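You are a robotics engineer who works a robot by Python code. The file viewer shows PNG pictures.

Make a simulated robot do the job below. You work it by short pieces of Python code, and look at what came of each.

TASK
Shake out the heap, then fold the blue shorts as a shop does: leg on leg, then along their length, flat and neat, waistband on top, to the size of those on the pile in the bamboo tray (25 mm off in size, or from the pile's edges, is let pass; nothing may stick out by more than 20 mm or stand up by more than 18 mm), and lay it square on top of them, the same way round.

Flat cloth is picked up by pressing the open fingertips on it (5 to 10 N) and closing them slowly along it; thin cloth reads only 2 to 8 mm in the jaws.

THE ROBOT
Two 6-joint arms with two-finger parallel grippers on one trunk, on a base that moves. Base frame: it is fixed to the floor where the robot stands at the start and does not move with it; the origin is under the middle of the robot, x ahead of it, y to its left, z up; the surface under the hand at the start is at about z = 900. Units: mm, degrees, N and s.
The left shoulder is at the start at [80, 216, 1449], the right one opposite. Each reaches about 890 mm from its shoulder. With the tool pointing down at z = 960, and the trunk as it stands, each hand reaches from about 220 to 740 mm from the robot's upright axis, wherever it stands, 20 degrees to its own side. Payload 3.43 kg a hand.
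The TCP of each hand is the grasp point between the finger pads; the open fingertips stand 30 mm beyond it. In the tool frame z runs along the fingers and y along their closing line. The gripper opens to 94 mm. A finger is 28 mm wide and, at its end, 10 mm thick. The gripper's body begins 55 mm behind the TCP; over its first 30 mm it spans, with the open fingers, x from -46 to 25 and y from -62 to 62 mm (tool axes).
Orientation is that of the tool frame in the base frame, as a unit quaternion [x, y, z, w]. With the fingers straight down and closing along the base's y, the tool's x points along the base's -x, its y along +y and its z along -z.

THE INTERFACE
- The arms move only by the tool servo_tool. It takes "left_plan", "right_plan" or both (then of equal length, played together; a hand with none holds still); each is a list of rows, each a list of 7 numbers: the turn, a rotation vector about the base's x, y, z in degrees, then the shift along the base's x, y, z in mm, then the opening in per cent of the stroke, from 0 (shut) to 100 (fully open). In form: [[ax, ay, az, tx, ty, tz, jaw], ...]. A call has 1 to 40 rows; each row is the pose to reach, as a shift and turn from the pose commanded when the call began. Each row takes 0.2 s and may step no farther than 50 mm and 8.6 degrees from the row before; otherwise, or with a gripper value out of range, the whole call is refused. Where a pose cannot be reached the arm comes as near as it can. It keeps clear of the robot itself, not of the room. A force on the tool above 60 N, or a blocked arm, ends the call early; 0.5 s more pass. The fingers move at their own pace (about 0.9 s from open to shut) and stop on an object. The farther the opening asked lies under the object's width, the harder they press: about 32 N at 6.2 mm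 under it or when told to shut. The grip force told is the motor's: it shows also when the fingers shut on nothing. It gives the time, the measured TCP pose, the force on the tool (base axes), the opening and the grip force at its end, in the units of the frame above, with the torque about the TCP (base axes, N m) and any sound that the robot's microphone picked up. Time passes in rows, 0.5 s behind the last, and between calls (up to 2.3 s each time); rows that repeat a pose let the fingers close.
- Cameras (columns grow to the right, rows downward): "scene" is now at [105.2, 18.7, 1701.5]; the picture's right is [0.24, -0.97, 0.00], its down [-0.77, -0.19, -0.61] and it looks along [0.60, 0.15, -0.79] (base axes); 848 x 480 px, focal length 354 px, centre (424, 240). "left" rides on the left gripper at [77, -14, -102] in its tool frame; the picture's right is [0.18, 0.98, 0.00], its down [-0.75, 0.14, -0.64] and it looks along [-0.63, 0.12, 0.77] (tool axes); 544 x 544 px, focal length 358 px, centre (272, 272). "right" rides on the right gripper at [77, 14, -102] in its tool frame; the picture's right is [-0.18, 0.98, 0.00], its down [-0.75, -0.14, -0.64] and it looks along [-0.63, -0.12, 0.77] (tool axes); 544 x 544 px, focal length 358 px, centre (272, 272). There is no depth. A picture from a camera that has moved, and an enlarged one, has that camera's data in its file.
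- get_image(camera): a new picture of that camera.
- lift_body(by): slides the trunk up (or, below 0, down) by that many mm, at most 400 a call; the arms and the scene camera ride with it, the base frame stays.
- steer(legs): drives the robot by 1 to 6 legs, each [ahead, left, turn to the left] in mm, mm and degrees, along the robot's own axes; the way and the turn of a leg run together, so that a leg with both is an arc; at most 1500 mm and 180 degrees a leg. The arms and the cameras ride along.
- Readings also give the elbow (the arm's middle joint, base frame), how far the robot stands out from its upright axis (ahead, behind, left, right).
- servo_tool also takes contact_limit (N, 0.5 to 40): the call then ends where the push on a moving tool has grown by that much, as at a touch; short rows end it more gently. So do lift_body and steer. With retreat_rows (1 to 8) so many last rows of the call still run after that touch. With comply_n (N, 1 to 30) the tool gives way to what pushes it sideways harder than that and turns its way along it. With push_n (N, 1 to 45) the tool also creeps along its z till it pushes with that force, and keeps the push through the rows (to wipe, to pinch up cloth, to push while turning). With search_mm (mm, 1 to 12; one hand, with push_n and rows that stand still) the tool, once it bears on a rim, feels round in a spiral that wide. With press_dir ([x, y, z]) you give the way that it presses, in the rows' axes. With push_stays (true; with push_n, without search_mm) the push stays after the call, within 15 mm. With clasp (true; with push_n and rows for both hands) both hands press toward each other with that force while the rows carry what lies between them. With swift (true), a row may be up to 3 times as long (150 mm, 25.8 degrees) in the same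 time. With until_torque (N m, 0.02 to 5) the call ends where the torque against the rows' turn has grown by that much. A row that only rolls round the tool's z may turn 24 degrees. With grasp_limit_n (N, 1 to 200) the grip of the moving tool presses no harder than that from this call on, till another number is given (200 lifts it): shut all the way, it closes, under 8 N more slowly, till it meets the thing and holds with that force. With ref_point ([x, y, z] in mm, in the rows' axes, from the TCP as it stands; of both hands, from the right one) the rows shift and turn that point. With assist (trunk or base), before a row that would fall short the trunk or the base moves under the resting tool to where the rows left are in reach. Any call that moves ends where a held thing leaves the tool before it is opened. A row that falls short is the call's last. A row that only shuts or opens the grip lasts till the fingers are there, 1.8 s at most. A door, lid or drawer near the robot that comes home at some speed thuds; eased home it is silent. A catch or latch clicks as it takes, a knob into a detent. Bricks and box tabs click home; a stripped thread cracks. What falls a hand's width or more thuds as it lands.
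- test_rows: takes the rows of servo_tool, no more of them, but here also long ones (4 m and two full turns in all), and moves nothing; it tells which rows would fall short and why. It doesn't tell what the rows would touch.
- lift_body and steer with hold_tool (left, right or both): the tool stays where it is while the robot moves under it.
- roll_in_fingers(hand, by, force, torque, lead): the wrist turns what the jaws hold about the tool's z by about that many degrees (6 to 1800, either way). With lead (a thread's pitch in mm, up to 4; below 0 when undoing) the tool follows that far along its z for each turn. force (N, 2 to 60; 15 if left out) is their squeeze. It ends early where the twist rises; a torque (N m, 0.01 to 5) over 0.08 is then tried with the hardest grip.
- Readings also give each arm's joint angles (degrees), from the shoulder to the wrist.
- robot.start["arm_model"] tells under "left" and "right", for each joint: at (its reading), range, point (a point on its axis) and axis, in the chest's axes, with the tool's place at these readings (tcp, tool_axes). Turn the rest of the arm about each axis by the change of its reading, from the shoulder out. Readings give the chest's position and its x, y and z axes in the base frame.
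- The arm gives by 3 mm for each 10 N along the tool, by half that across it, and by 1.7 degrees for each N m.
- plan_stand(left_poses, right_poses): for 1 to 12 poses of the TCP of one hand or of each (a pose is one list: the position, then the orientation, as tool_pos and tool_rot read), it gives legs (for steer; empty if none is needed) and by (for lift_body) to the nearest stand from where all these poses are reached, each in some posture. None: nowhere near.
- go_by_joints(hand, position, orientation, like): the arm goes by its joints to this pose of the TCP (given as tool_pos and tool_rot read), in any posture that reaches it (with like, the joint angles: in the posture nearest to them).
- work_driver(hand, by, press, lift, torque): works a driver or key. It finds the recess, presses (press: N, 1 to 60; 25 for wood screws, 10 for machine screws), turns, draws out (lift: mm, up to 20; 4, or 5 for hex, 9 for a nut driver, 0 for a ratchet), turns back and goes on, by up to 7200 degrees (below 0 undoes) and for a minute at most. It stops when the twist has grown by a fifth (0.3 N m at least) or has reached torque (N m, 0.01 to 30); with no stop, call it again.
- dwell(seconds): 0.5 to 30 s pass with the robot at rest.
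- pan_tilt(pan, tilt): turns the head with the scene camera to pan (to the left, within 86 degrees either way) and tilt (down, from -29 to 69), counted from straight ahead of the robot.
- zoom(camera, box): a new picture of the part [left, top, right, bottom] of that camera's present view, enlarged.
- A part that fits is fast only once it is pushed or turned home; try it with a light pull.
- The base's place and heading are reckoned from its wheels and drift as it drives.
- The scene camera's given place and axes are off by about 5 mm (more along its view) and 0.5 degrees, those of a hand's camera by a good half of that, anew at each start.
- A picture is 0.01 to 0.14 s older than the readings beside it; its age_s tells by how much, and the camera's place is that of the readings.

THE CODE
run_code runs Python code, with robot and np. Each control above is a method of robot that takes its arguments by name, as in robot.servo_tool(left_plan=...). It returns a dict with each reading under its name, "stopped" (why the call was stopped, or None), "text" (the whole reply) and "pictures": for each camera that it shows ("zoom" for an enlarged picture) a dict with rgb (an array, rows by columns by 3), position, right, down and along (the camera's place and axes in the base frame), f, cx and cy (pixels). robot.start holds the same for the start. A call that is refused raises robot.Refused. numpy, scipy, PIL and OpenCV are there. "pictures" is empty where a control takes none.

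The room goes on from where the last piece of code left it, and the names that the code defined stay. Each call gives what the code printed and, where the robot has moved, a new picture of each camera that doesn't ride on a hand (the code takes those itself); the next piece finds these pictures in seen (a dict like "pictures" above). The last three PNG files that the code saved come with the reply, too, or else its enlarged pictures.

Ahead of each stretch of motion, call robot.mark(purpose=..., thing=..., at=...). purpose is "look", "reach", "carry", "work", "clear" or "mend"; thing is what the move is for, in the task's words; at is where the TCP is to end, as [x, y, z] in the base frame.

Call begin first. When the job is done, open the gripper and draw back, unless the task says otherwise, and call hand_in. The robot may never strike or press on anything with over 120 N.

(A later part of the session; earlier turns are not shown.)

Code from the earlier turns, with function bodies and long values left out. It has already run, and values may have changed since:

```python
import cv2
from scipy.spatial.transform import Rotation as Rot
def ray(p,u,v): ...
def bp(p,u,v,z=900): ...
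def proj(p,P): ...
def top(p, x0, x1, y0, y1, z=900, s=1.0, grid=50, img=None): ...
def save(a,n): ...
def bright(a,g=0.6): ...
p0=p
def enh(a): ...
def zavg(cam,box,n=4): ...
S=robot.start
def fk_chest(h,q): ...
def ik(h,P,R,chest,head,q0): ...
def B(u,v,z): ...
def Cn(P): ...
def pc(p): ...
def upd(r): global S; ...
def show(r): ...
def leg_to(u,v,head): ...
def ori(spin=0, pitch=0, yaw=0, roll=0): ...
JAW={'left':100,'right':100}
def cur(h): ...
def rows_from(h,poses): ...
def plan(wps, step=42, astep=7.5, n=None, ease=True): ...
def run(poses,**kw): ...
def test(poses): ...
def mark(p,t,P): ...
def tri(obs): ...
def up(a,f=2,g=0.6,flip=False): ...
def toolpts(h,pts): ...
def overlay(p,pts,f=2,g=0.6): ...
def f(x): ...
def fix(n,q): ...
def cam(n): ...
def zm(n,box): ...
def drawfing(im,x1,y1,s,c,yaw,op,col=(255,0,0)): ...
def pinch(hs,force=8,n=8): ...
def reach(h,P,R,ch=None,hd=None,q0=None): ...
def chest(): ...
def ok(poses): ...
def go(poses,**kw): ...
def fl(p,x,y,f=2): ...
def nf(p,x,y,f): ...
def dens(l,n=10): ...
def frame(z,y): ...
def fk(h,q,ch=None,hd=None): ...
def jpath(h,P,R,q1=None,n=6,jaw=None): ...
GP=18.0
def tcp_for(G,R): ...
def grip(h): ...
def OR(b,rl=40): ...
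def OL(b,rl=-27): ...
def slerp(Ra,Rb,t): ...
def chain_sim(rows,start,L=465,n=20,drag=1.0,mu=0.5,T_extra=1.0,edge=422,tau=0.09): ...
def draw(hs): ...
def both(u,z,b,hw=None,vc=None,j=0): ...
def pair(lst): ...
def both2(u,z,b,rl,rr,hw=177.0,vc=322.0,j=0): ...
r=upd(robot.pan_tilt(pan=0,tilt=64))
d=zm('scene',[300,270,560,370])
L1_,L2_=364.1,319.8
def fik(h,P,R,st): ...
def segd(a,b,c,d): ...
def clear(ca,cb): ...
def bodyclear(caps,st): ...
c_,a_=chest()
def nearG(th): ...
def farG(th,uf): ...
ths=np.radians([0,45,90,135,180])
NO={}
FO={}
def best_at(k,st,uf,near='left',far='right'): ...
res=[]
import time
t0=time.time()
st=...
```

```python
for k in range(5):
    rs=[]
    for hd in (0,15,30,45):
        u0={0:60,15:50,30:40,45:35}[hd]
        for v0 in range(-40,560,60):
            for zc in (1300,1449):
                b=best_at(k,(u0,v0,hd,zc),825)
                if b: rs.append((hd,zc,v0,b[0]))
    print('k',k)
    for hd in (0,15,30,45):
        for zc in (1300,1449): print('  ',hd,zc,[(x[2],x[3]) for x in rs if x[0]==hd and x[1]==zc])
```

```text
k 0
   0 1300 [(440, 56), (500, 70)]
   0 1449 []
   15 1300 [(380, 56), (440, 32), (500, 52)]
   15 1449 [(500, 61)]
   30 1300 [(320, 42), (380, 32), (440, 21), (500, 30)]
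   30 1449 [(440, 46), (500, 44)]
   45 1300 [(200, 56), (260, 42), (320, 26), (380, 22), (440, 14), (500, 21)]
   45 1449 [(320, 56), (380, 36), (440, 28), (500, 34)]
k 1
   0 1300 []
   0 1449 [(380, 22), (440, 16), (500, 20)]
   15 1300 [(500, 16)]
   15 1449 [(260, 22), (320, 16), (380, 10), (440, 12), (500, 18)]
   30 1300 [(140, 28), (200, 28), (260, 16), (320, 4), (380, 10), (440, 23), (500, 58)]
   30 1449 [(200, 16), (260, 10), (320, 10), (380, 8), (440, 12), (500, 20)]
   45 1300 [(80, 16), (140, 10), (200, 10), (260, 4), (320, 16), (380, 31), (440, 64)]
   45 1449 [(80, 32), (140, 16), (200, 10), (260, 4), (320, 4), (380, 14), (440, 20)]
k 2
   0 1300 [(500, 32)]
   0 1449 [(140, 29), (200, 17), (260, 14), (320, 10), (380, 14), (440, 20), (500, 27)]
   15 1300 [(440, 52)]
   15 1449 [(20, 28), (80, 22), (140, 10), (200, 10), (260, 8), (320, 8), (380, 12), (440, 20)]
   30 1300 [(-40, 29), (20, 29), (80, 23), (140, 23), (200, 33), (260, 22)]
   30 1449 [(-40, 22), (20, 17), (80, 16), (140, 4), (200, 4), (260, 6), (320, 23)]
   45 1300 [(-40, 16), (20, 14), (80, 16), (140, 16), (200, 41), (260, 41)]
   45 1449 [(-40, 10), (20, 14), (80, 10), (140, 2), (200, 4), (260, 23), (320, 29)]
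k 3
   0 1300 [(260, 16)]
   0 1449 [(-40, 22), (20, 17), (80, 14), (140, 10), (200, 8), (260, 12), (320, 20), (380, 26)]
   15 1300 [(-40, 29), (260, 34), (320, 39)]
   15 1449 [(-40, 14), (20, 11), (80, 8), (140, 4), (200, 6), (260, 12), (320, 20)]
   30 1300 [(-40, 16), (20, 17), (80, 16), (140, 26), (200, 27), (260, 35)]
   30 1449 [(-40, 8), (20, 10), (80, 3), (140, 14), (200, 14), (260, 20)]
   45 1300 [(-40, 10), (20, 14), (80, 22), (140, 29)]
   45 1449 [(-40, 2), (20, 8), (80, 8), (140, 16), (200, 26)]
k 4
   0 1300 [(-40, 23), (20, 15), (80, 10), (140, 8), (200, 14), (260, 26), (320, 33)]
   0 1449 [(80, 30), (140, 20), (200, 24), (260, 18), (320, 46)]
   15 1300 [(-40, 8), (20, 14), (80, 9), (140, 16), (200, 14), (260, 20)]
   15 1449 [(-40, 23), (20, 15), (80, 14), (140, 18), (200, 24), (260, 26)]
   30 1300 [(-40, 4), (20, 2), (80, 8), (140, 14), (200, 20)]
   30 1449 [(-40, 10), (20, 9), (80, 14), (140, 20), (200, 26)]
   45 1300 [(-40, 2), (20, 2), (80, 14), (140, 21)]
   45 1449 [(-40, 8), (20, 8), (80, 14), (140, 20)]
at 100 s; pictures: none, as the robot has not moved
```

```python
def near_opts(G,st,spins,pits=(15,25,38,50),yaws=(-40,-25,-10,0,10),rolls=(0,)):
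    o=[]
    for sp in spins:
        for p in pits:
            for y in yaws:
                for rl in rolls:
                    R=ori(spin=sp,pitch=p,yaw=y,roll=rl); q,m,caps=fik('left',G-18*R[:,2],R,st)
                    if m>3 and bodyclear(caps,st)>0: o.append((abs(p-50)*0.3+abs(y)*0.3+abs(sp-spins[0])*0.2,(sp,p,y,rl),caps,q))
    return sorted(o,key=lambda x:x[0])
def far_opts(G,st,w=1,rolls=(0,)):
    o=[]
    for p in (0,8,15,22,30,38,45):
        for y in (-20,-10,0,10,20):
            for rl in rolls:
                R=ori(pitch=p,yaw=y,roll=rl); q,m,caps=fik('right',G-18*R[:,2],R,st)
                if m>2: o.append((w*p+abs(y)*0.5,(p,y,rl),caps,q))
    return sorted(o,key=lambda x:x[0])
def comb(A,Bc):
    best=None
    for a in A[:8]:
        for b in Bc[:4]:
            c=clear(a[2],b[2]); cost=a[0]+b[0]+max(0,45-c)
            if c>15 and (best is None or cost<best[0]): best=(round(cost),a[1],b[1],round(c))
    return best
for zc in (1449,1380,1320):
    for hd,u0 in ((20,50),(30,45)):
        for v0 in (380,420,460,500):
            st=(u0,v0,hd,zc); print(st,comb(near_opts(nearG(0),st,[-90],rolls=(-14,)),far_opts(np.array([815,603,912]),st)))
print()
for zc in (1449,1380,1320):
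    for hd,u0 in ((0,60),(10,50)):
        for v0 in (200,250,300):
            st=(u0,v0,hd,zc); print(st,comb(near_opts(nearG(np.pi),st,[-220,-200,-180]),far_opts(np.array([815,52,925]),st,w=0.4)))
```

```text
(50, 380, 20, 1449) None
(50, 420, 20, 1449) None
(50, 460, 20, 1449) (43, (-90, 50, 0, -14), (38, 10, 0), 120)
(50, 500, 20, 1449) (30, (-90, 50, 0, -14), (30, 0, 0), 123)
(45, 380, 30, 1449) (48, (-90, 50, 0, -14), (38, 20, 0), 144)
(45, 420, 30, 1449) (35, (-90, 50, 0, -14), (30, 10, 0), 136)
(45, 460, 30, 1449) (27, (-90, 50, 0, -14), (22, 10, 0), 135)
(45, 500, 30, 1449) (23, (-90, 50, -10, -14), (15, 10, 0), 143)
(50, 380, 20, 1380) (48, (-90, 50, 0, -14), (38, 20, 0), 118)
(50, 420, 20, 1380) (35, (-90, 50, 0, -14), (30, 10, 0), 108)
(50, 460, 20, 1380) (27, (-90, 50, 0, -14), (22, 10, 0), 107)
(50, 500, 20, 1380) (20, (-90, 50, 0, -14), (15, 10, 0), 114)
(45, 380, 30, 1380) (30, (-90, 50, 0, -14), (30, 0, 0), 108)
(45, 420, 30, 1380) (22, (-90, 50, 0, -14), (22, 0, 0), 101)
(45, 460, 30, 1380) (15, (-90, 50, 0, -14), (15, 0, 0), 101)
(45, 500, 30, 1380) (11, (-90, 50, -10, -14), (8, 0, 0), 111)
(50, 380, 20, 1320) (35, (-90, 50, 0, -14), (30, 10, 0), 97)
(50, 420, 20, 1320) (27, (-90, 50, 0, -14), (22, 10, 0), 93)
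(50, 460, 20, 1320) (15, (-90, 50, 0, -14), (15, 0, 0), 100)
(50, 500, 20, 1320) (15, (-90, 50, 0, -14), (15, 0, 0), 65)
(45, 380, 30, 1320) (22, (-90, 50, 0, -14), (22, 0, 0), 91)
(45, 420, 30, 1320) (15, (-90, 50, 0, -14), (15, 0, 0), 88)
(45, 460, 30, 1320) (8, (-90, 50, 0, -14), (8, 0, 0), 94)
(45, 500, 30, 1320) (3, (-90, 50, -10, -14), (0, 0, 0), 112)

(60, 200, 0, 1449) (16, (-220, 38, 0, 0), (30, 0, 0), 74)
(60, 250, 0, 1449) (16, (-220, 25, 0, 0), (22, 0, 0), 69)
(60, 300, 0, 1449) (28, (-220, 38, -40, 0), (30, 0, 0), 64)
(50, 200, 10, 1449) (16, (-220, 25, 10, 0), (15, 0, 0), 82)
(50, 250, 10, 1449) (18, (-220, 50, -40, 0), (15, 0, 0), 141)
(50, 300, 10, 1449) (22, (-220, 38, -40, 0), (15, 0, 0), 114)
(60, 200, 0, 1380) (10, (-220, 38, 0, 0), (15, 0, 0), 76)
(60, 250, 0, 1380) (16, (-220, 25, 0, 0), (15, 0, 0), 42)
(60, 300, 0, 1380) (18, (-220, 50, -40, 0), (15, 0, 0), 98)
(50, 200, 10, 1380) (14, (-220, 25, 10, 0), (8, 0, 0), 58)
(50, 250, 10, 1380) (15, (-220, 50, -40, 0), (8, 0, 0), 117)
(50, 300, 10, 1380) (19, (-220, 38, -40, 0), (8, 0, 0), 87)
(60, 200, 0, 1320) (11, (-200, 38, 0, 0), (8, 0, 0), 76)
(60, 250, 0, 1320) (15, (-220, 50, -40, 0), (8, 0, 0), 103)
(60, 300, 0, 1320) (15, (-220, 50, -40, 0), (8, 0, 0), 90)
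(50, 200, 10, 1320) (11, (-220, 50, -25, 0), (8, 0, 0), 82)
(50, 250, 10, 1320) (12, (-220, 50, -40, 0), (0, 0, 0), 115)
(50, 300, 10, 1320) (25, (-220, 38, -40, 0), (8, 0, 0), 39)
at 100 s; pictures: none, as the robot has not moved
```

```python
def bpu(p,u_,v_,U):
    d=ray(p,u_,v_); o=np.array(p['position']); return o+d*(U-o[0])/d[0]
fl_=bp(*nf(d,600,484,1.6),10); print('washer foot',fl_.round())
U=fl_[0]
tb=bpu(*nf(d,510,246,1.6),U); print('ring top at face',tb.round())
print('ring top front',bp(*nf(d,510,291,1.6),tb[2]).round(), 'glass top',bp(*nf(d,510,323,1.6),tb[2]-25).round())
for Uf in (370,385,400):
    print(Uf,'left',bpu(*nf(d,150,395,1.6),Uf).round(),'right',bpu(*nf(d,873,410,1.6),Uf).round(),'top',bpu(*nf(d,510,323,1.6),Uf).round(),'bottom',bpu(*nf(d,510,478,1.6),Uf).round())
print('handle',[bp(*nf(d,900,445,1.6),z).round() for z in (450,520,590)])
print('knob',[bp(*nf(d,832,262,1.6),z).round() for z in (780,800,820)])
```

```text
washer foot [429. 356.  10.]
ring top at face [429. 388. 723.]
ring top front [404. 387. 723.] glass top [393. 388. 698.]
370 left [370. 599. 627.] right [370. 180. 585.] top [370. 382. 785.] bottom [370. 410. 367.]
385 left [385. 617. 560.] right [385. 171. 516.] top [385. 386. 728.] bottom [385. 416. 283.]
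400 left [400. 635. 493.] right [400. 163. 446.] top [400. 390. 671.] bottom [400. 422. 200.]
handle [array([376., 147., 450.]), array([362., 156., 520.]), array([349., 165., 590.])]
knob [array([403., 220., 780.]), array([397., 222., 800.]), array([391., 224., 820.])]
at 100 s; pictures: none, as the robot has not moved
```

```python
P,R=cur('right')
w=[(P-28*R[:,2]+[0,-8,0],slerp(R,OR(30,18),0.6),28),((400,85,1010),OR(22,12),45),((540,50,1060),ori(spin=-45,pitch=20,yaw=-10),70),((715,40,1040),ori(pitch=22,yaw=-20),75)]
pl=plan({'right':w},step=38,astep=7.5)
pl['right']=[(P,R,28)]+[(a,b,max(j,28)) for a,b,j in pl['right']]
mark("clear","blue shorts, let go of the right waist corner",(715,40,1040))
r=go(pl)
S17=zm('scene',[250,110,610,360]); save(bright(top(S17,340,960,-20,680,z=903,s=2),0.6),"t.png")
```

```text
stopped: None t 104.5
left C [392.9 503.2 935.9] F [-2.1 -1.1  1.6] w 6.0 g 30.3 q [8.7, -32.8, 0.0, 123.7, 23.2, -57.0, -110.1]
right C [ 714.1   39.4 1039.9] F [-0.6 -0.2  1.9] w 69.9 g 0.1 q [3.6, 29.9, 0.0, 80.6, -5.9, -89.1, 15.2]
at 104 s; pictures: scene, t.png
```

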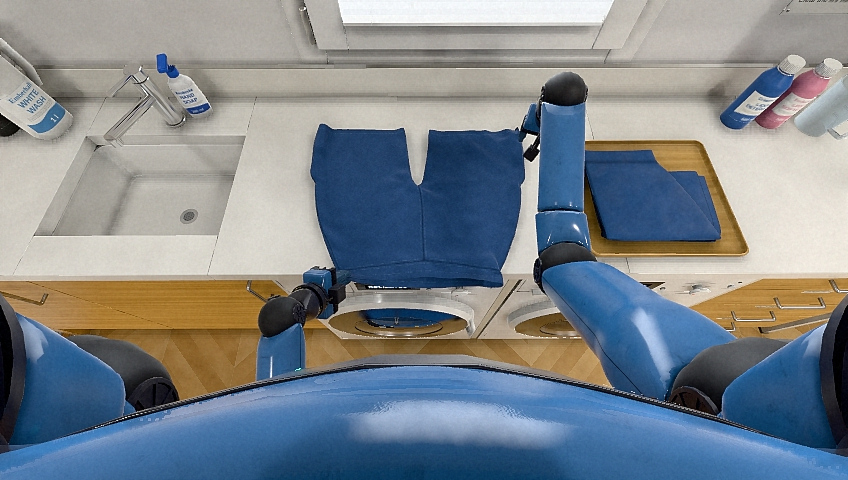

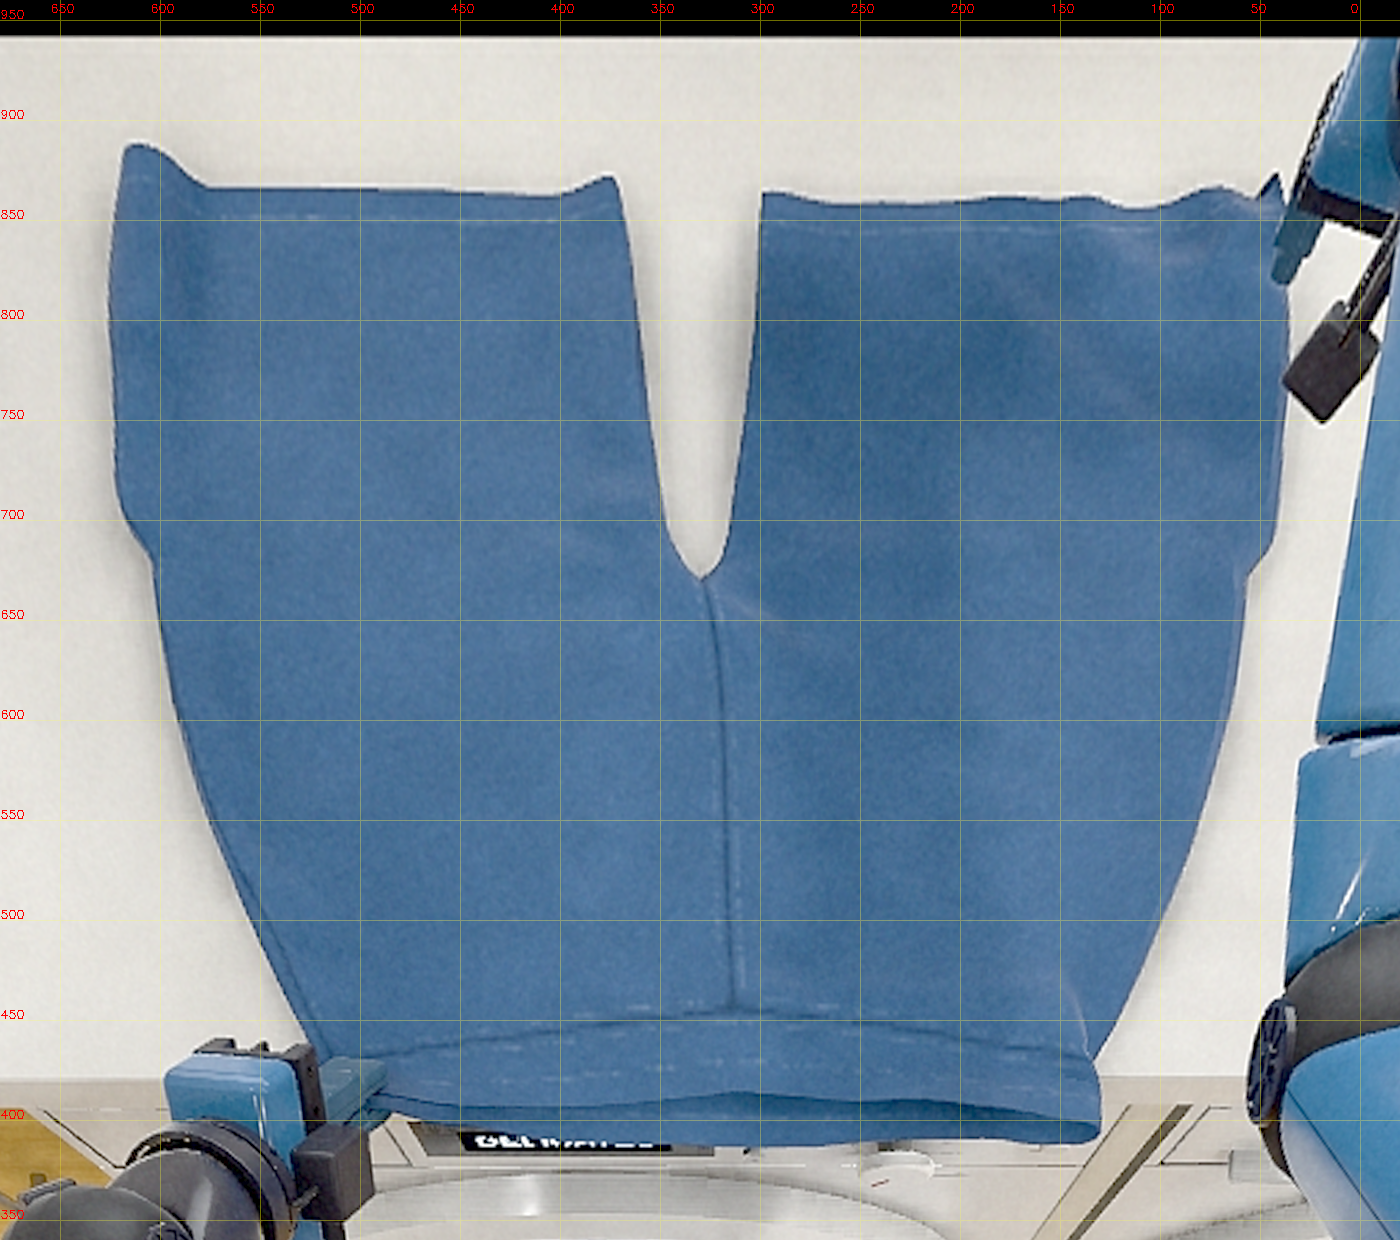

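```python
R12=cam('right'); save(up(R12['rgb'],2,0.6,flip=True),"z1.png")
Pl_,Rl_=cur('left'); Pr_,Rr_=cur('right'); c_,a_=chest()
for t in np.linspace(0,1,7):
    st=(c_[0]+(40-c_[0])*t,c_[1]+(470-c_[1])*t,30*t,1449)
    q,m,cl=fik('left',Pl_,Rl_,st)
    Z=Rot.from_euler('z',30*t,degrees=True).as_matrix()
    Pr=Z@(Pr_-c_)+[st[0],st[1],1449]; q2,m2,cr=fik('right',Pr,Z@Rr_,st)
    E=Z.T@(cl[0][1]-[st[0],st[1],1449])
    print(q.round(),round(m),round(bodyclear(cl,st)),E.round(),Pr.round(),round(clear(cl,cr)))
```

```text
[   9.  -33.    0.  124.   23.  -57. -110.] 23 6 [ -84.  191. -324.] [ 714.   39. 1040.] 306
[ -8. -30.   0. 122.  15. -54. -96.] 25 34 [ -67.  236. -332.] [ 736.  125. 1040.] 304
[-22. -26.   0. 120.   8. -54. -85.] 27 43 [ -37.  262. -342.] [ 752.  213. 1040.] 253
[-33. -22.   0. 117.   3. -55. -77.] 30 46 [  -4.  270. -350.] [ 763.  302. 1040.] 203
[-43. -17.   0. 114.  -1. -56. -72.] 33 41 [  27.  264. -357.] [ 768.  391. 1040.] 154
[-51. -13.   0. 110.  -3. -57. -68.] 37 27 [  52.  249. -362.] [ 768.  481. 1040.] 109
[-58.  -8.   0. 106.  -5. -58. -65.] 41 12 [  72.  228. -364.] [ 762.  570. 1040.] 72
at 104 s; pictures: z1.png
```

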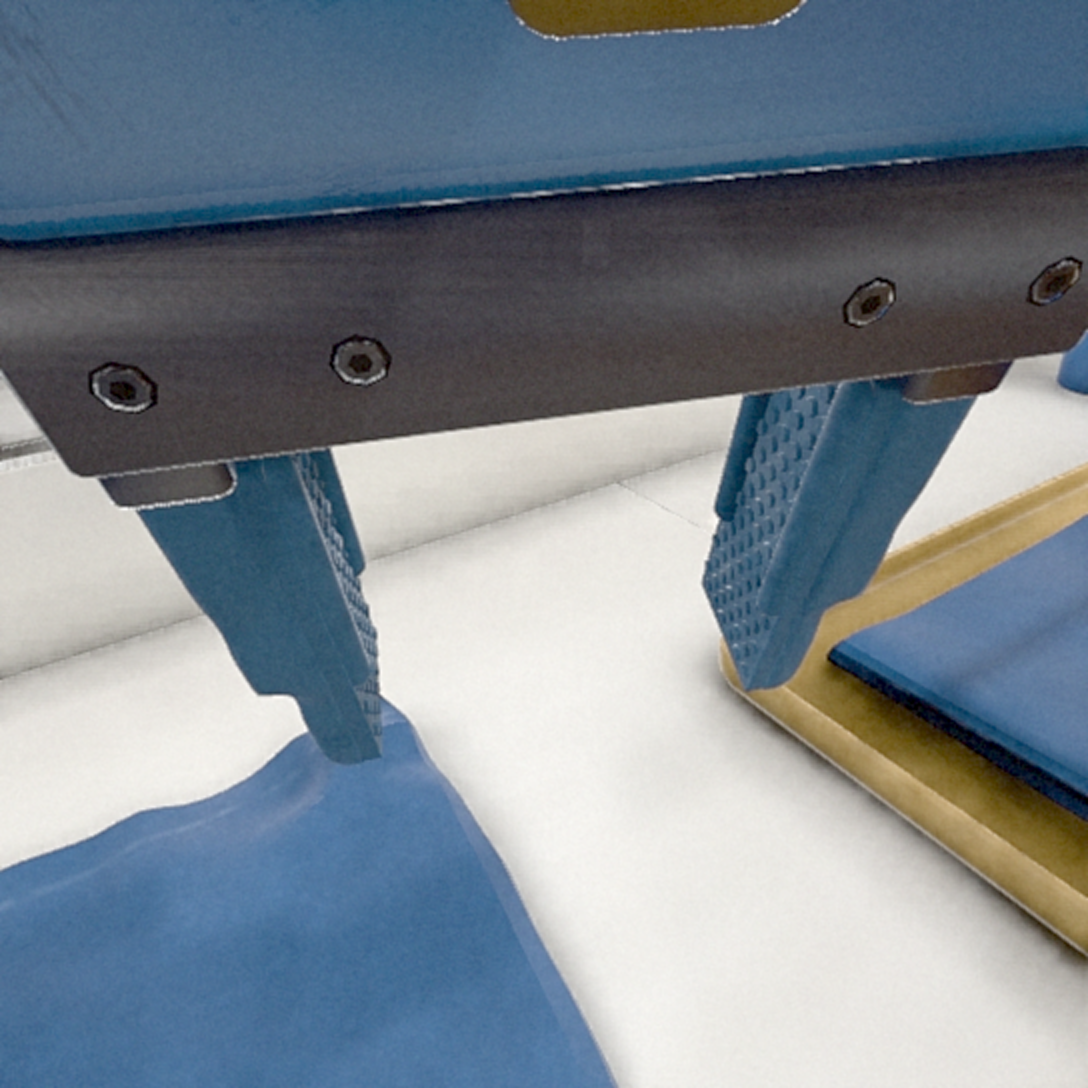

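```python
R12z=zm('right',[0,110,190,260])
PILE_R=R12z; save(up(R12z['rgb'],2,0.6,flip=True),"z2.png")
leg=leg_to(40,470,30); print(leg)
mark("reach","blue shorts, hem of the left leg",(762,570,1040))
r=upd(robot.steer(legs=[leg],hold_tool='left')); show(r); print(chest())
R13=cam('right'); save(up(R13['rgb'],2,0.6,flip=True),"z1.png")
S18=cam('scene'); save(bright(top(S18,340,1020,-200,850,z=903,s=1.3),0.6),"t.png")
```

```text
[41.542509785760394, 154.24556746920032, 29.799999999999997]
stopped: None t 109.0
left C [394.  500.5 935.7] F [-0.4 -0.7  1.4] w 6.0 g 30.3 q [-58.2, -8.2, 0.0, 106.1, -4.8, -57.7, -65.4]
right C [ 763.5  563.2 1039.8] F [-0.4 -1.   1.2] w 69.9 g 0.1 q [3.6, 30.0, 0.0, 80.6, -6.0, -89.2, 15.3]
(array([  40.75558568,  471.67003534, 1449.        ]), np.float64(29.351953722712665))
at 109 s; pictures: scene, z2.png, z1.png, t.png
```

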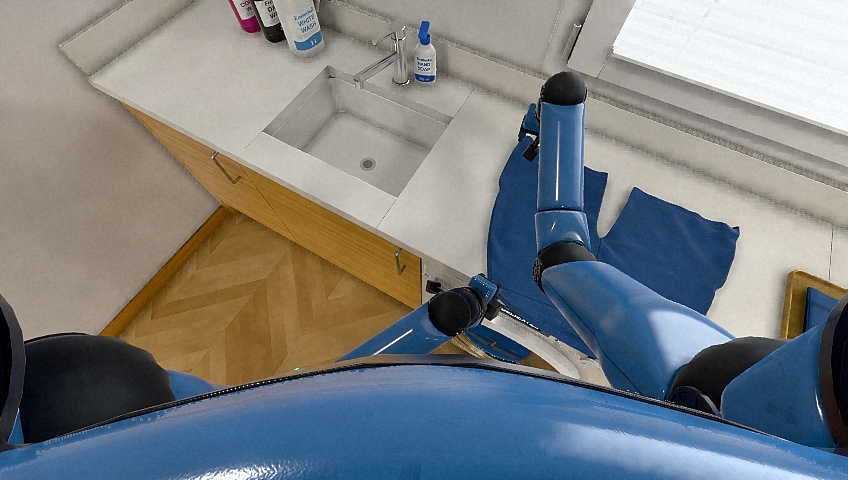

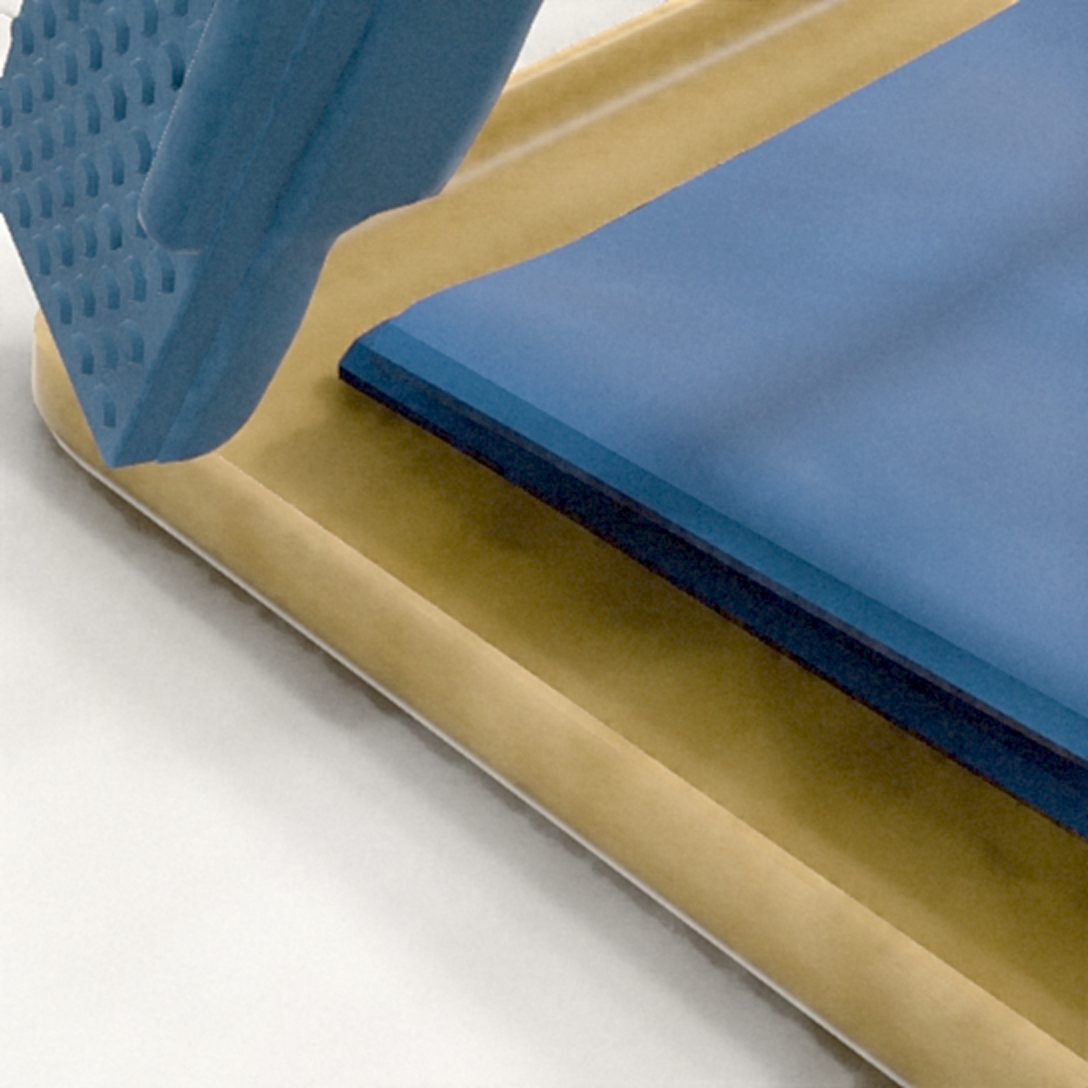

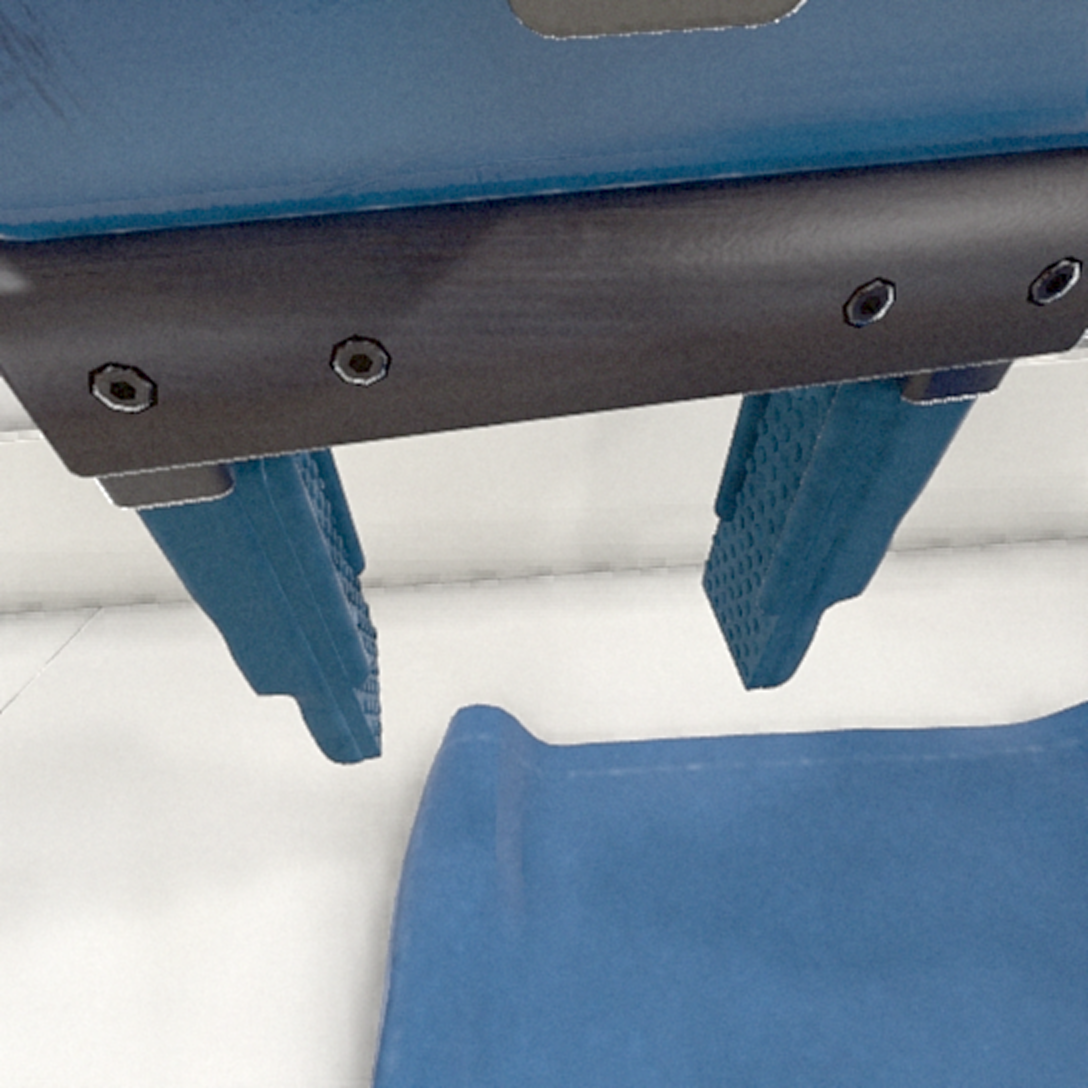

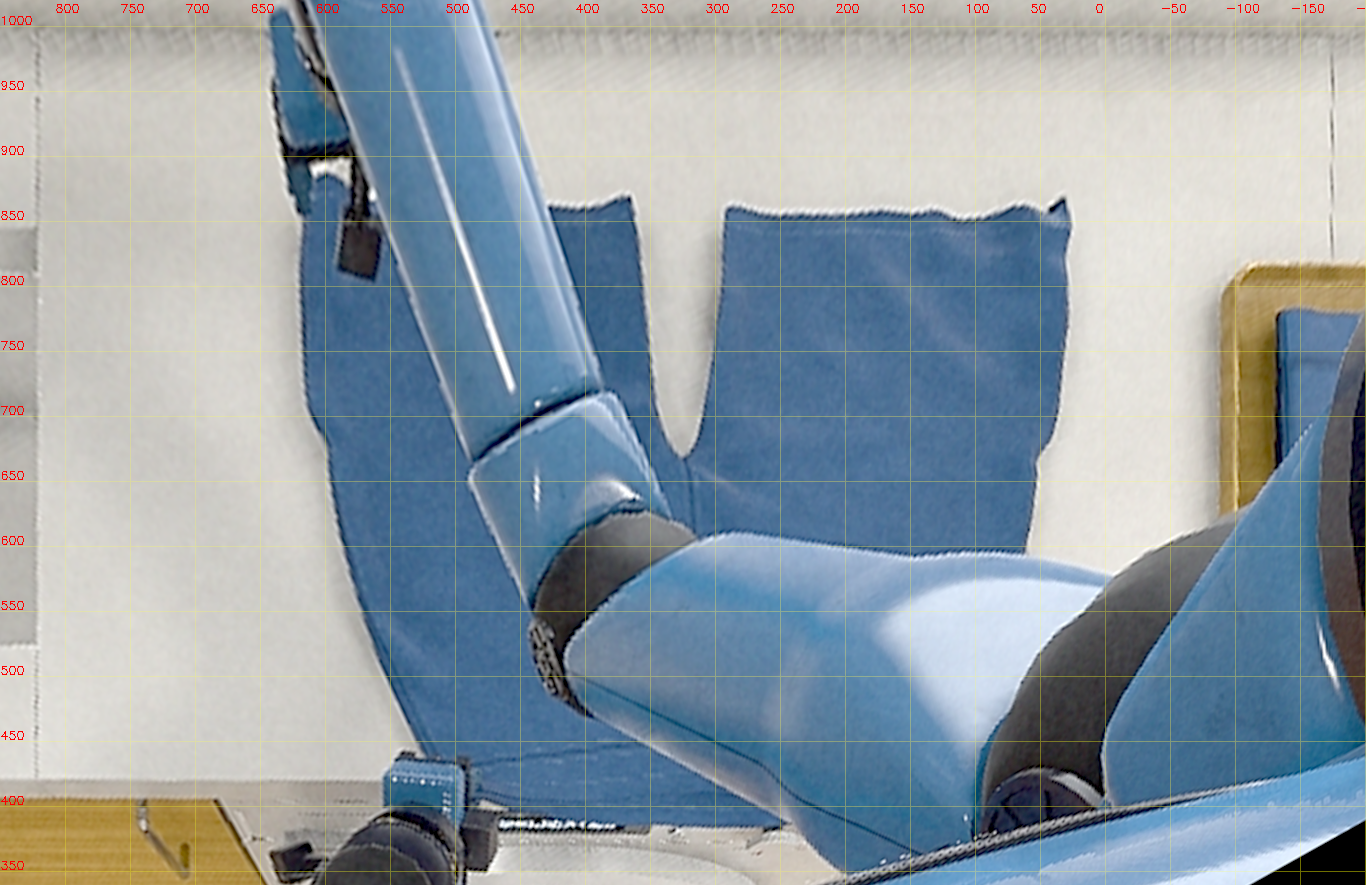

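```python
a=bright(top(R13,740,920,520,700,z=909,s=4,grid=20),0.6); drawfing(a,920,700,4,(822,598),98,58); save(a,"t.png")
for pt,yw in ((22,8),(25,8),(25,5),(28,5)):
    R=ori(pitch=pt,yaw=yw); P=np.array([822,598,908.])-29*R[:,2]
    c_,a_=chest(); q,m,_=fik('right',P,R,(c_[0],c_[1],a_,c_[2])); print(pt,yw,P.round(),q.round(),round(m,1))
```

```text
22 8 [811. 596. 935.] [  2.  43.   0.  39.  -8. -61.  21.] 3.9
25 8 [810. 596. 934.] [  2.  40.   0.  43.  -9. -60.  22.] 6.2
25 5 [810. 597. 934.] [  2.  40.   0.  42. -11. -60.  26.] 5.6
28 5 [808. 597. 934.] [  1.  38.   0.  46. -13. -58.  27.] 7.6
at 109 s; pictures: t.png
```

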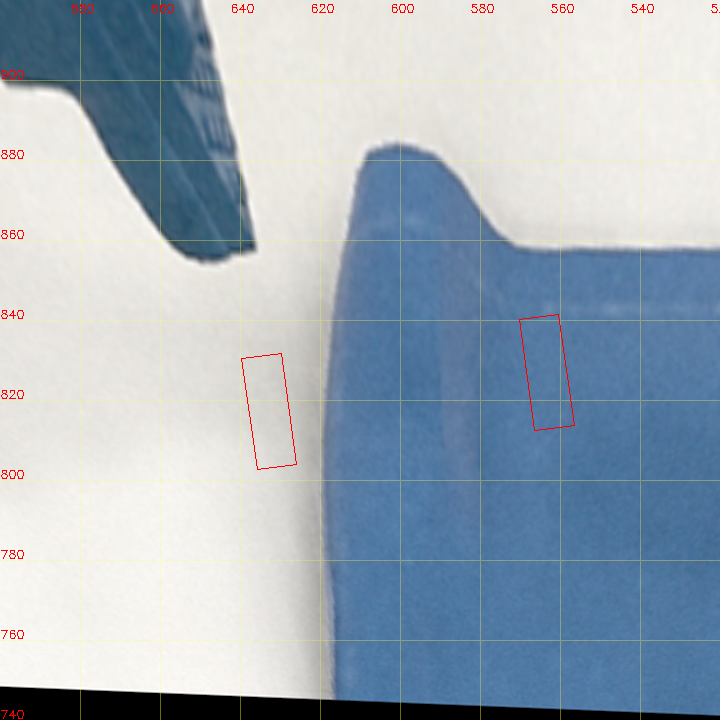

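```python
Rf=ori(pitch=25,yaw=5); Pf=np.array([824,598,908.])-29*Rf[:,2]
mark("reach","blue shorts, outer edge of the left leg",Pf)
r=go(plan({'right':[(Pf+[-8,-2,45],Rf,66),(Pf+[0,0,12],Rf,62)]},step=30))
r=run({'right':[(Pf+[0,0,dz],Rf,62) for dz in (7,3,-1,-5,-9)]},contact_limit=6)
R14=cam('right'); save(up(R14['rgb'],2,0.6,flip=True),"z1.png")
```

```text
stopped: None t 111.2
left C [394.1 500.  935.7] F [-0.8 -1.   1.2] w 6.0 g 30.3 q [-58.2, -8.2, 0.0, 106.1, -4.8, -57.7, -65.4]
right C [812.2 596.5 946.4] F [-0.2 -1.9  2.2] w 58.0 g 0.1 q [1.7, 40.2, 0.0, 45.0, -10.7, -62.2, 25.9]
stopped: stopped in row 5 (right hand): the force on the tool changed by as much as was asked; the commanded pose now lies on the row's line, as far along as the tool got t 112.8
left C [393.9 500.  935.8] F [-0.5 -1.3  2.2] w 6.0 g 29.8 q [-58.2, -8.2, 0.0, 106.1, -4.8, -57.7, -65.4]
right C [811.7 597.8 935.3] F [ 0.6 -0.2  3. ] w 58.0 g 0.0 q [1.5, 41.1, 0.0, 41.2, -11.2, -59.5, 26.7]
at 113 s; pictures: scene, z1.png
```

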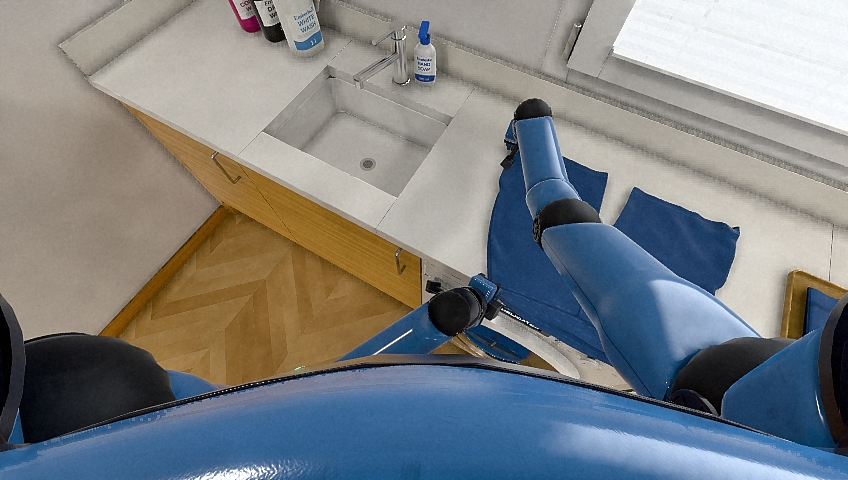

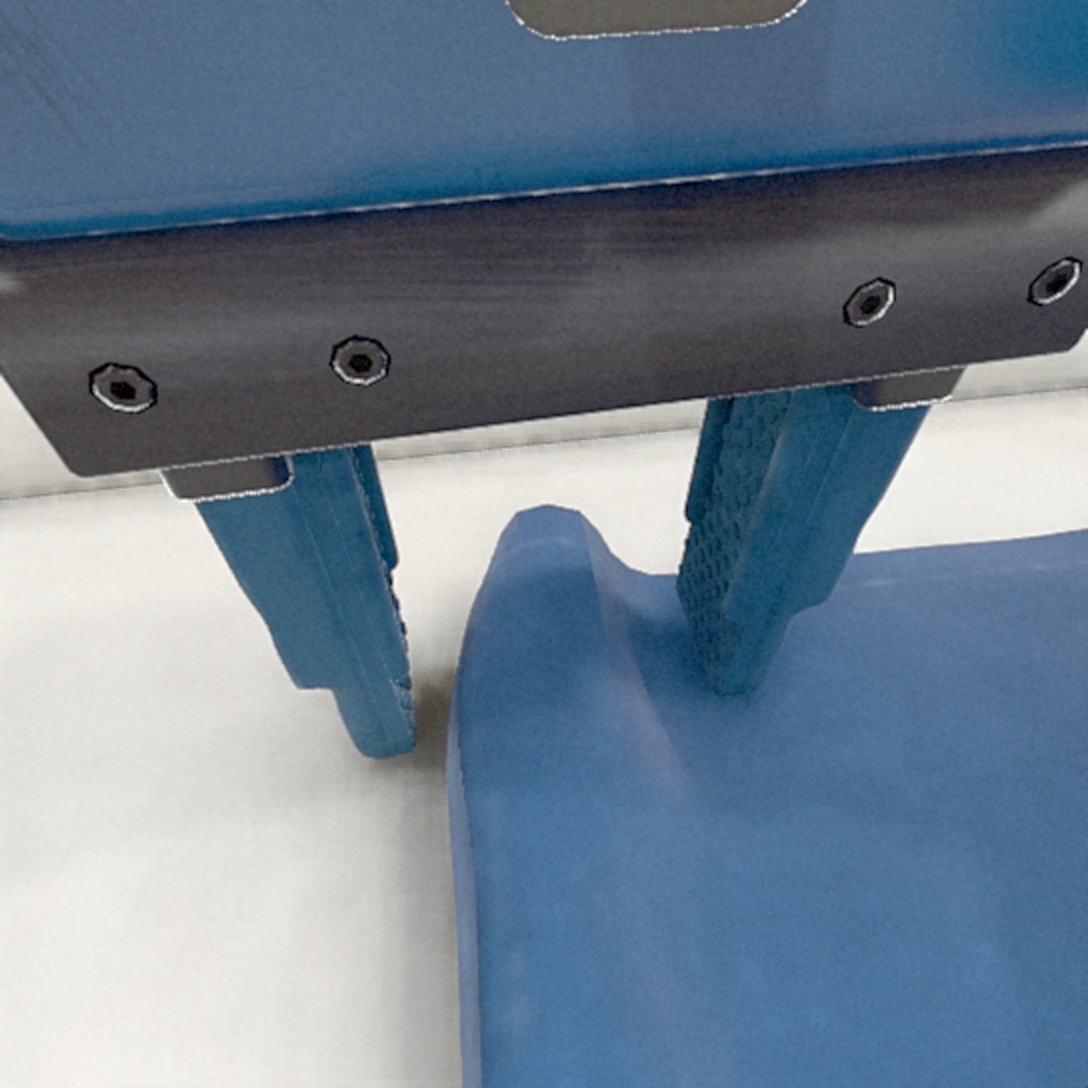

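```python
def pinch(hs,force=6,js=(0.66,0.33,0,0)):
    poses={}
    for h in hs:
        P,R=cur(h); j0=JAW[h]
        poses[h]=[(P,R,float(j0*k)) for k in (1,)+tuple(js)]
    return run(poses,push_n=force)
mark("work","blue shorts, pinch the left leg's edge",Pf)
r=pinch(['right'])
R14=cam('right'); save(up(R14['rgb'],2,0.6,flip=True),"z1.png")
```

```text
stopped: None t 114.7
left C [393.5 500.1 936. ] F [ 0.9 -1.4  1.8] w 6.0 g 30.2 q [-58.2, -8.2, 0.0, 106.1, -4.8, -57.6, -65.4]
right C [811.5 598.  935. ] F [-0.1 -0.3  6. ] w 6.0 g 22.5 q [1.5, 41.5, 0.0, 40.4, -11.0, -59.3, 26.3]
at 115 s; pictures: scene, z1.png
```

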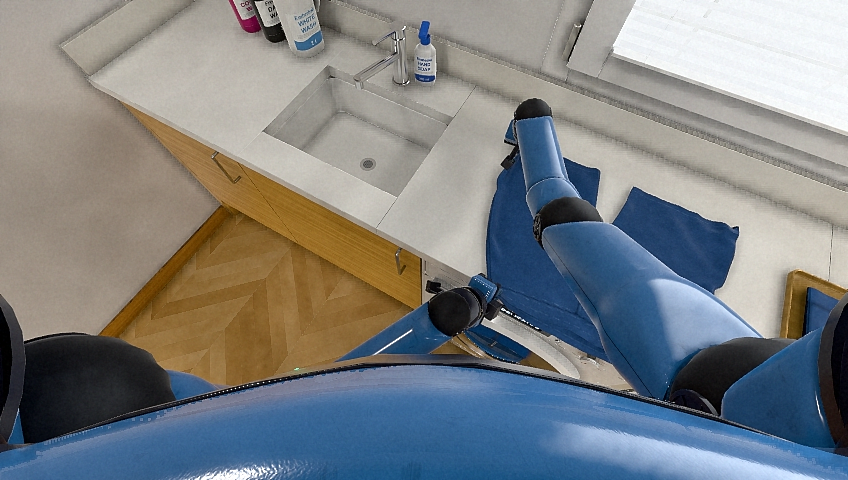

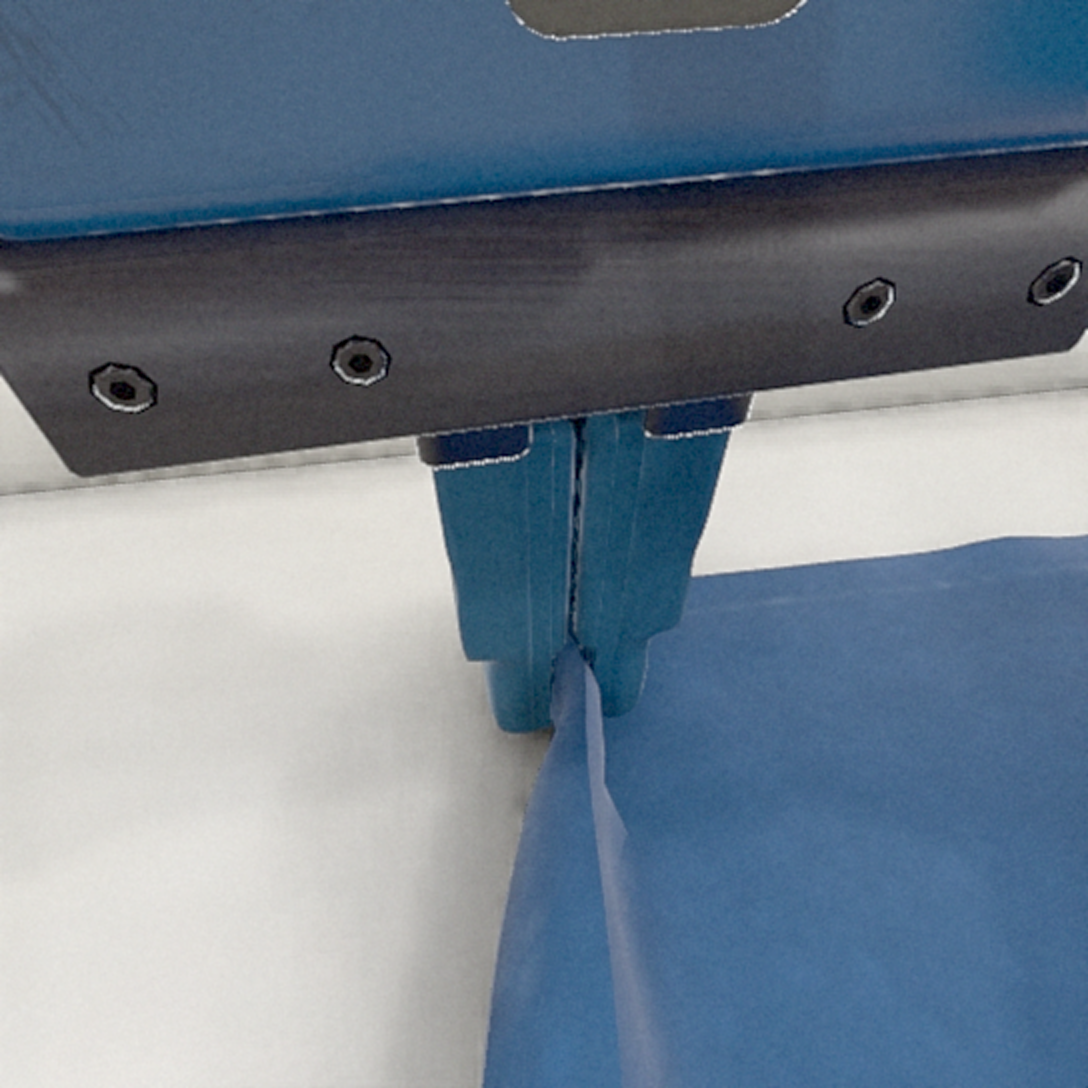

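```python
def stand():
    c_,a_=chest(); return (c_[0],c_[1],a_,c_[2])
def check(pl,st,pr=True):
    worst=[1e9,1e9,1e9]
    for a,b in zip(pl['left'],pl['right']):
        q,m,cl=fik('left',a[0],a[1],st); q2,m2,cr=fik('right',b[0],b[1],st); c=clear(cl,cr); bc=min(bodyclear(cl,st),bodyclear(cr,st))
        worst=[min(worst[0],m,m2),min(worst[1],c),min(worst[2],bc)]
        if pr: print(q.round(),round(m),q2.round(),round(m2),'arm',round(c),'body',round(bc))
    return np.round(worst)
def W(G,R,j=0,gp=GP): return (np.array(G,float)-gp*R[:,2],R,j)
print(grip('left'),stand())
A_l=[W((405,488,972),ori(spin=-105,pitch=38,roll=-12,yaw=-5)),W((405,455,1022),ori(spin=-135,pitch=38,roll=-8,yaw=-12))]
A_r=[W((824,578,985),ori(pitch=22,yaw=5),gp=28),W((824,510,1070),ori(pitch=18,yaw=7),gp=28)]
plA=plan({'left':A_l,'right':A_r},step=22,astep=6); print(check(plA,stand()))
st0=stand(); dth=-15.; Z=Rot.from_euler('z',dth,degrees=True).as_matrix()
g0=np.array([405,455,0.]); g1=np.array([405,186,0.]); b1=g1+Z@(np.array([st0[0],st0[1],0])-g0); st1=(b1[0],b1[1],st0[2]+dth,1449); print(st1)
mv=lambda w:(g1+Z@(w[0]-g0),Z@w[1],0)
print(mv(A_l[-1])[0],mv(A_r[-1])[0])
for sp,p,y in ((-220,38,-40),(-225,30,-30),(-235,30,-20),(-215,40,-30),(-200,45,-35),(-240,25,-15),(-220,25,-20)):
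    for fr in (0,20):
        a=W((404,142,925),ori(spin=sp,pitch=p,yaw=y)); b=W((824,72,925),ori(pitch=22,roll=fr),gp=28)
        print(sp,p,y,fr,end=' '); check({'left':[a],'right':[b]},st1)
```

```text
[404.27829059 495.63489951 922.31217605] (np.float64(39.53579352452938), np.float64(470.61547045373015), np.float64(29.339277176997534), np.float64(1448.9999999999998))
[-58.  -8.   0. 108.  -4. -60. -70.] 39 [  2.  41.   0.  45. -10. -64.  25.] 7 arm 96 body 12
[-58.  -8.   0. 110.  -4. -62. -74.] 37 [  2.  40.   0.  50.  -9. -68.  24.] 10 arm 81 body 12
[-58.  -7.   0. 112.  -4. -65. -80.] 35 [  3.  40.   0.  55.  -8. -73.  22.] 13 arm 67 body 11
[-59.  -6.   0. 114.  -4. -68. -85.] 33 [  4.  39.   0.  59.  -8. -78.  21.] 16 arm 57 body 10
[-59.  -6.   0. 115.  -4. -70. -91.] 32 [  5.  39.   0.  62.  -7. -82.  19.] 19 arm 48 body 9
[-60.  -5.   0. 116.  -4. -73. -98.] 31 [  6.  40.   0.  66.  -6. -86.  17.] 22 arm 42 body 8
[ -61.   -4.    0.  117.   -4.  -75. -103.] 30 [  7.  40.   0.  68.  -5. -89.  15.] 25 arm 38 body 6
[ -61.   -3.    0.  118.   -5.  -76. -108.] 29 [  9.  40.   0.  71.  -5. -92.  13.] 23 arm 36 body 4
[ -62.   -2.    0.  118.   -5.  -77. -113.] 29 [ 10.  40.   0.  73.  -4. -94.  12.] 21 arm 36 body 2
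[ -63.   -1.    0.  118.   -6.  -78. -117.] 29 [ 11.  40.   0.  74.  -4. -96.  11.] 19 arm 37 body 0
[ 7. 36. -0.]
(np.float64(56.03026553276345), np.float64(295.6724831400436), np.float64(14.339277176997534), 1449)
[ 396.35934133  193.2141927  1036.04615397] [ 815.38969815  131.88493244 1096.62958246]
-220 38 -40 0 [-68.   2.   0.  97.  -9. -62. 155.] 17 [ 18.  34.   0.  58.   1. -70.  -4.] 16 arm 49 body -8
-220 38 -40 20 [-68.   2.   0.  97.  -9. -62. 155.] 17 [ 26.  38.   0.  48.  26. -70. -21.] 9 arm 83 body -8
-225 30 -30 0 [-69.   7.   0.  94. -13. -74. 161.] 11 [ 18.  34.   0.  58.   1. -70.  -4.] 16 arm 37 body -13
-225 30 -30 20 [-69.   7.   0.  94. -13. -74. 161.] 11 [ 26.  38.   0.  48.  26. -70. -21.] 9 arm 68 body -13
-235 30 -20 0 [-72.   8.   0.  92. -18. -77. 163.] 9 [ 18.  34.   0.  58.   1. -70.  -4.] 16 arm 40 body -20
-235 30 -20 20 [-72.   8.   0.  92. -18. -77. 163.] 9 [ 26.  38.   0.  48.  26. -70. -21.] 9 arm 71 body -20
-215 40 -30 0 [-72.   2.   0.  96. -19. -63. 176.] -4 [ 18.  34.   0.  58.   1. -70.  -4.] 16 arm 44 body -19
-215 40 -30 20 [-72.   2.   0.  96. -19. -63. 176.] -4 [ 26.  38.   0.  48.  26. -70. -21.] 9 arm 77 body -19
-200 45 -35 0 [ -71.   -1.    0.   97.  -18.  -54. -174.] -2 [ 18.  34.   0.  58.   1. -70.  -4.] 16 arm 45 body -16
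-200 45 -35 20 [ -71.   -1.    0.   97.  -18.  -54. -174.] -2 [ 26.  38.   0.  48.  26. -70. -21.] 9 arm 82 body -16
-240 25 -15 0 [-71.  11.   0.  90. -17. -82. 161.] 11 [ 18.  34.   0.  58.   1. -70.  -4.] 16 arm 18 body -20
-240 25 -15 20 [-71.  11.   0.  90. -17. -82. 161.] 11 [ 26.  38.   0.  48.  26. -70. -21.] 9 arm 54 body -20
-220 25 -20 0 [-70.  11.   0.  91. -15. -81. 176.] -4 [ 18.  34.   0.  58.   1. -70.  -4.] 16 arm 21 body -17
-220 25 -20 20 [-70.  11.   0.  91. -15. -81. 176.] -4 [ 26.  38.   0.  48.  26. -70. -21.] 9 arm 54 body -17
at 115 s; pictures: none, as the robot has not moved
```

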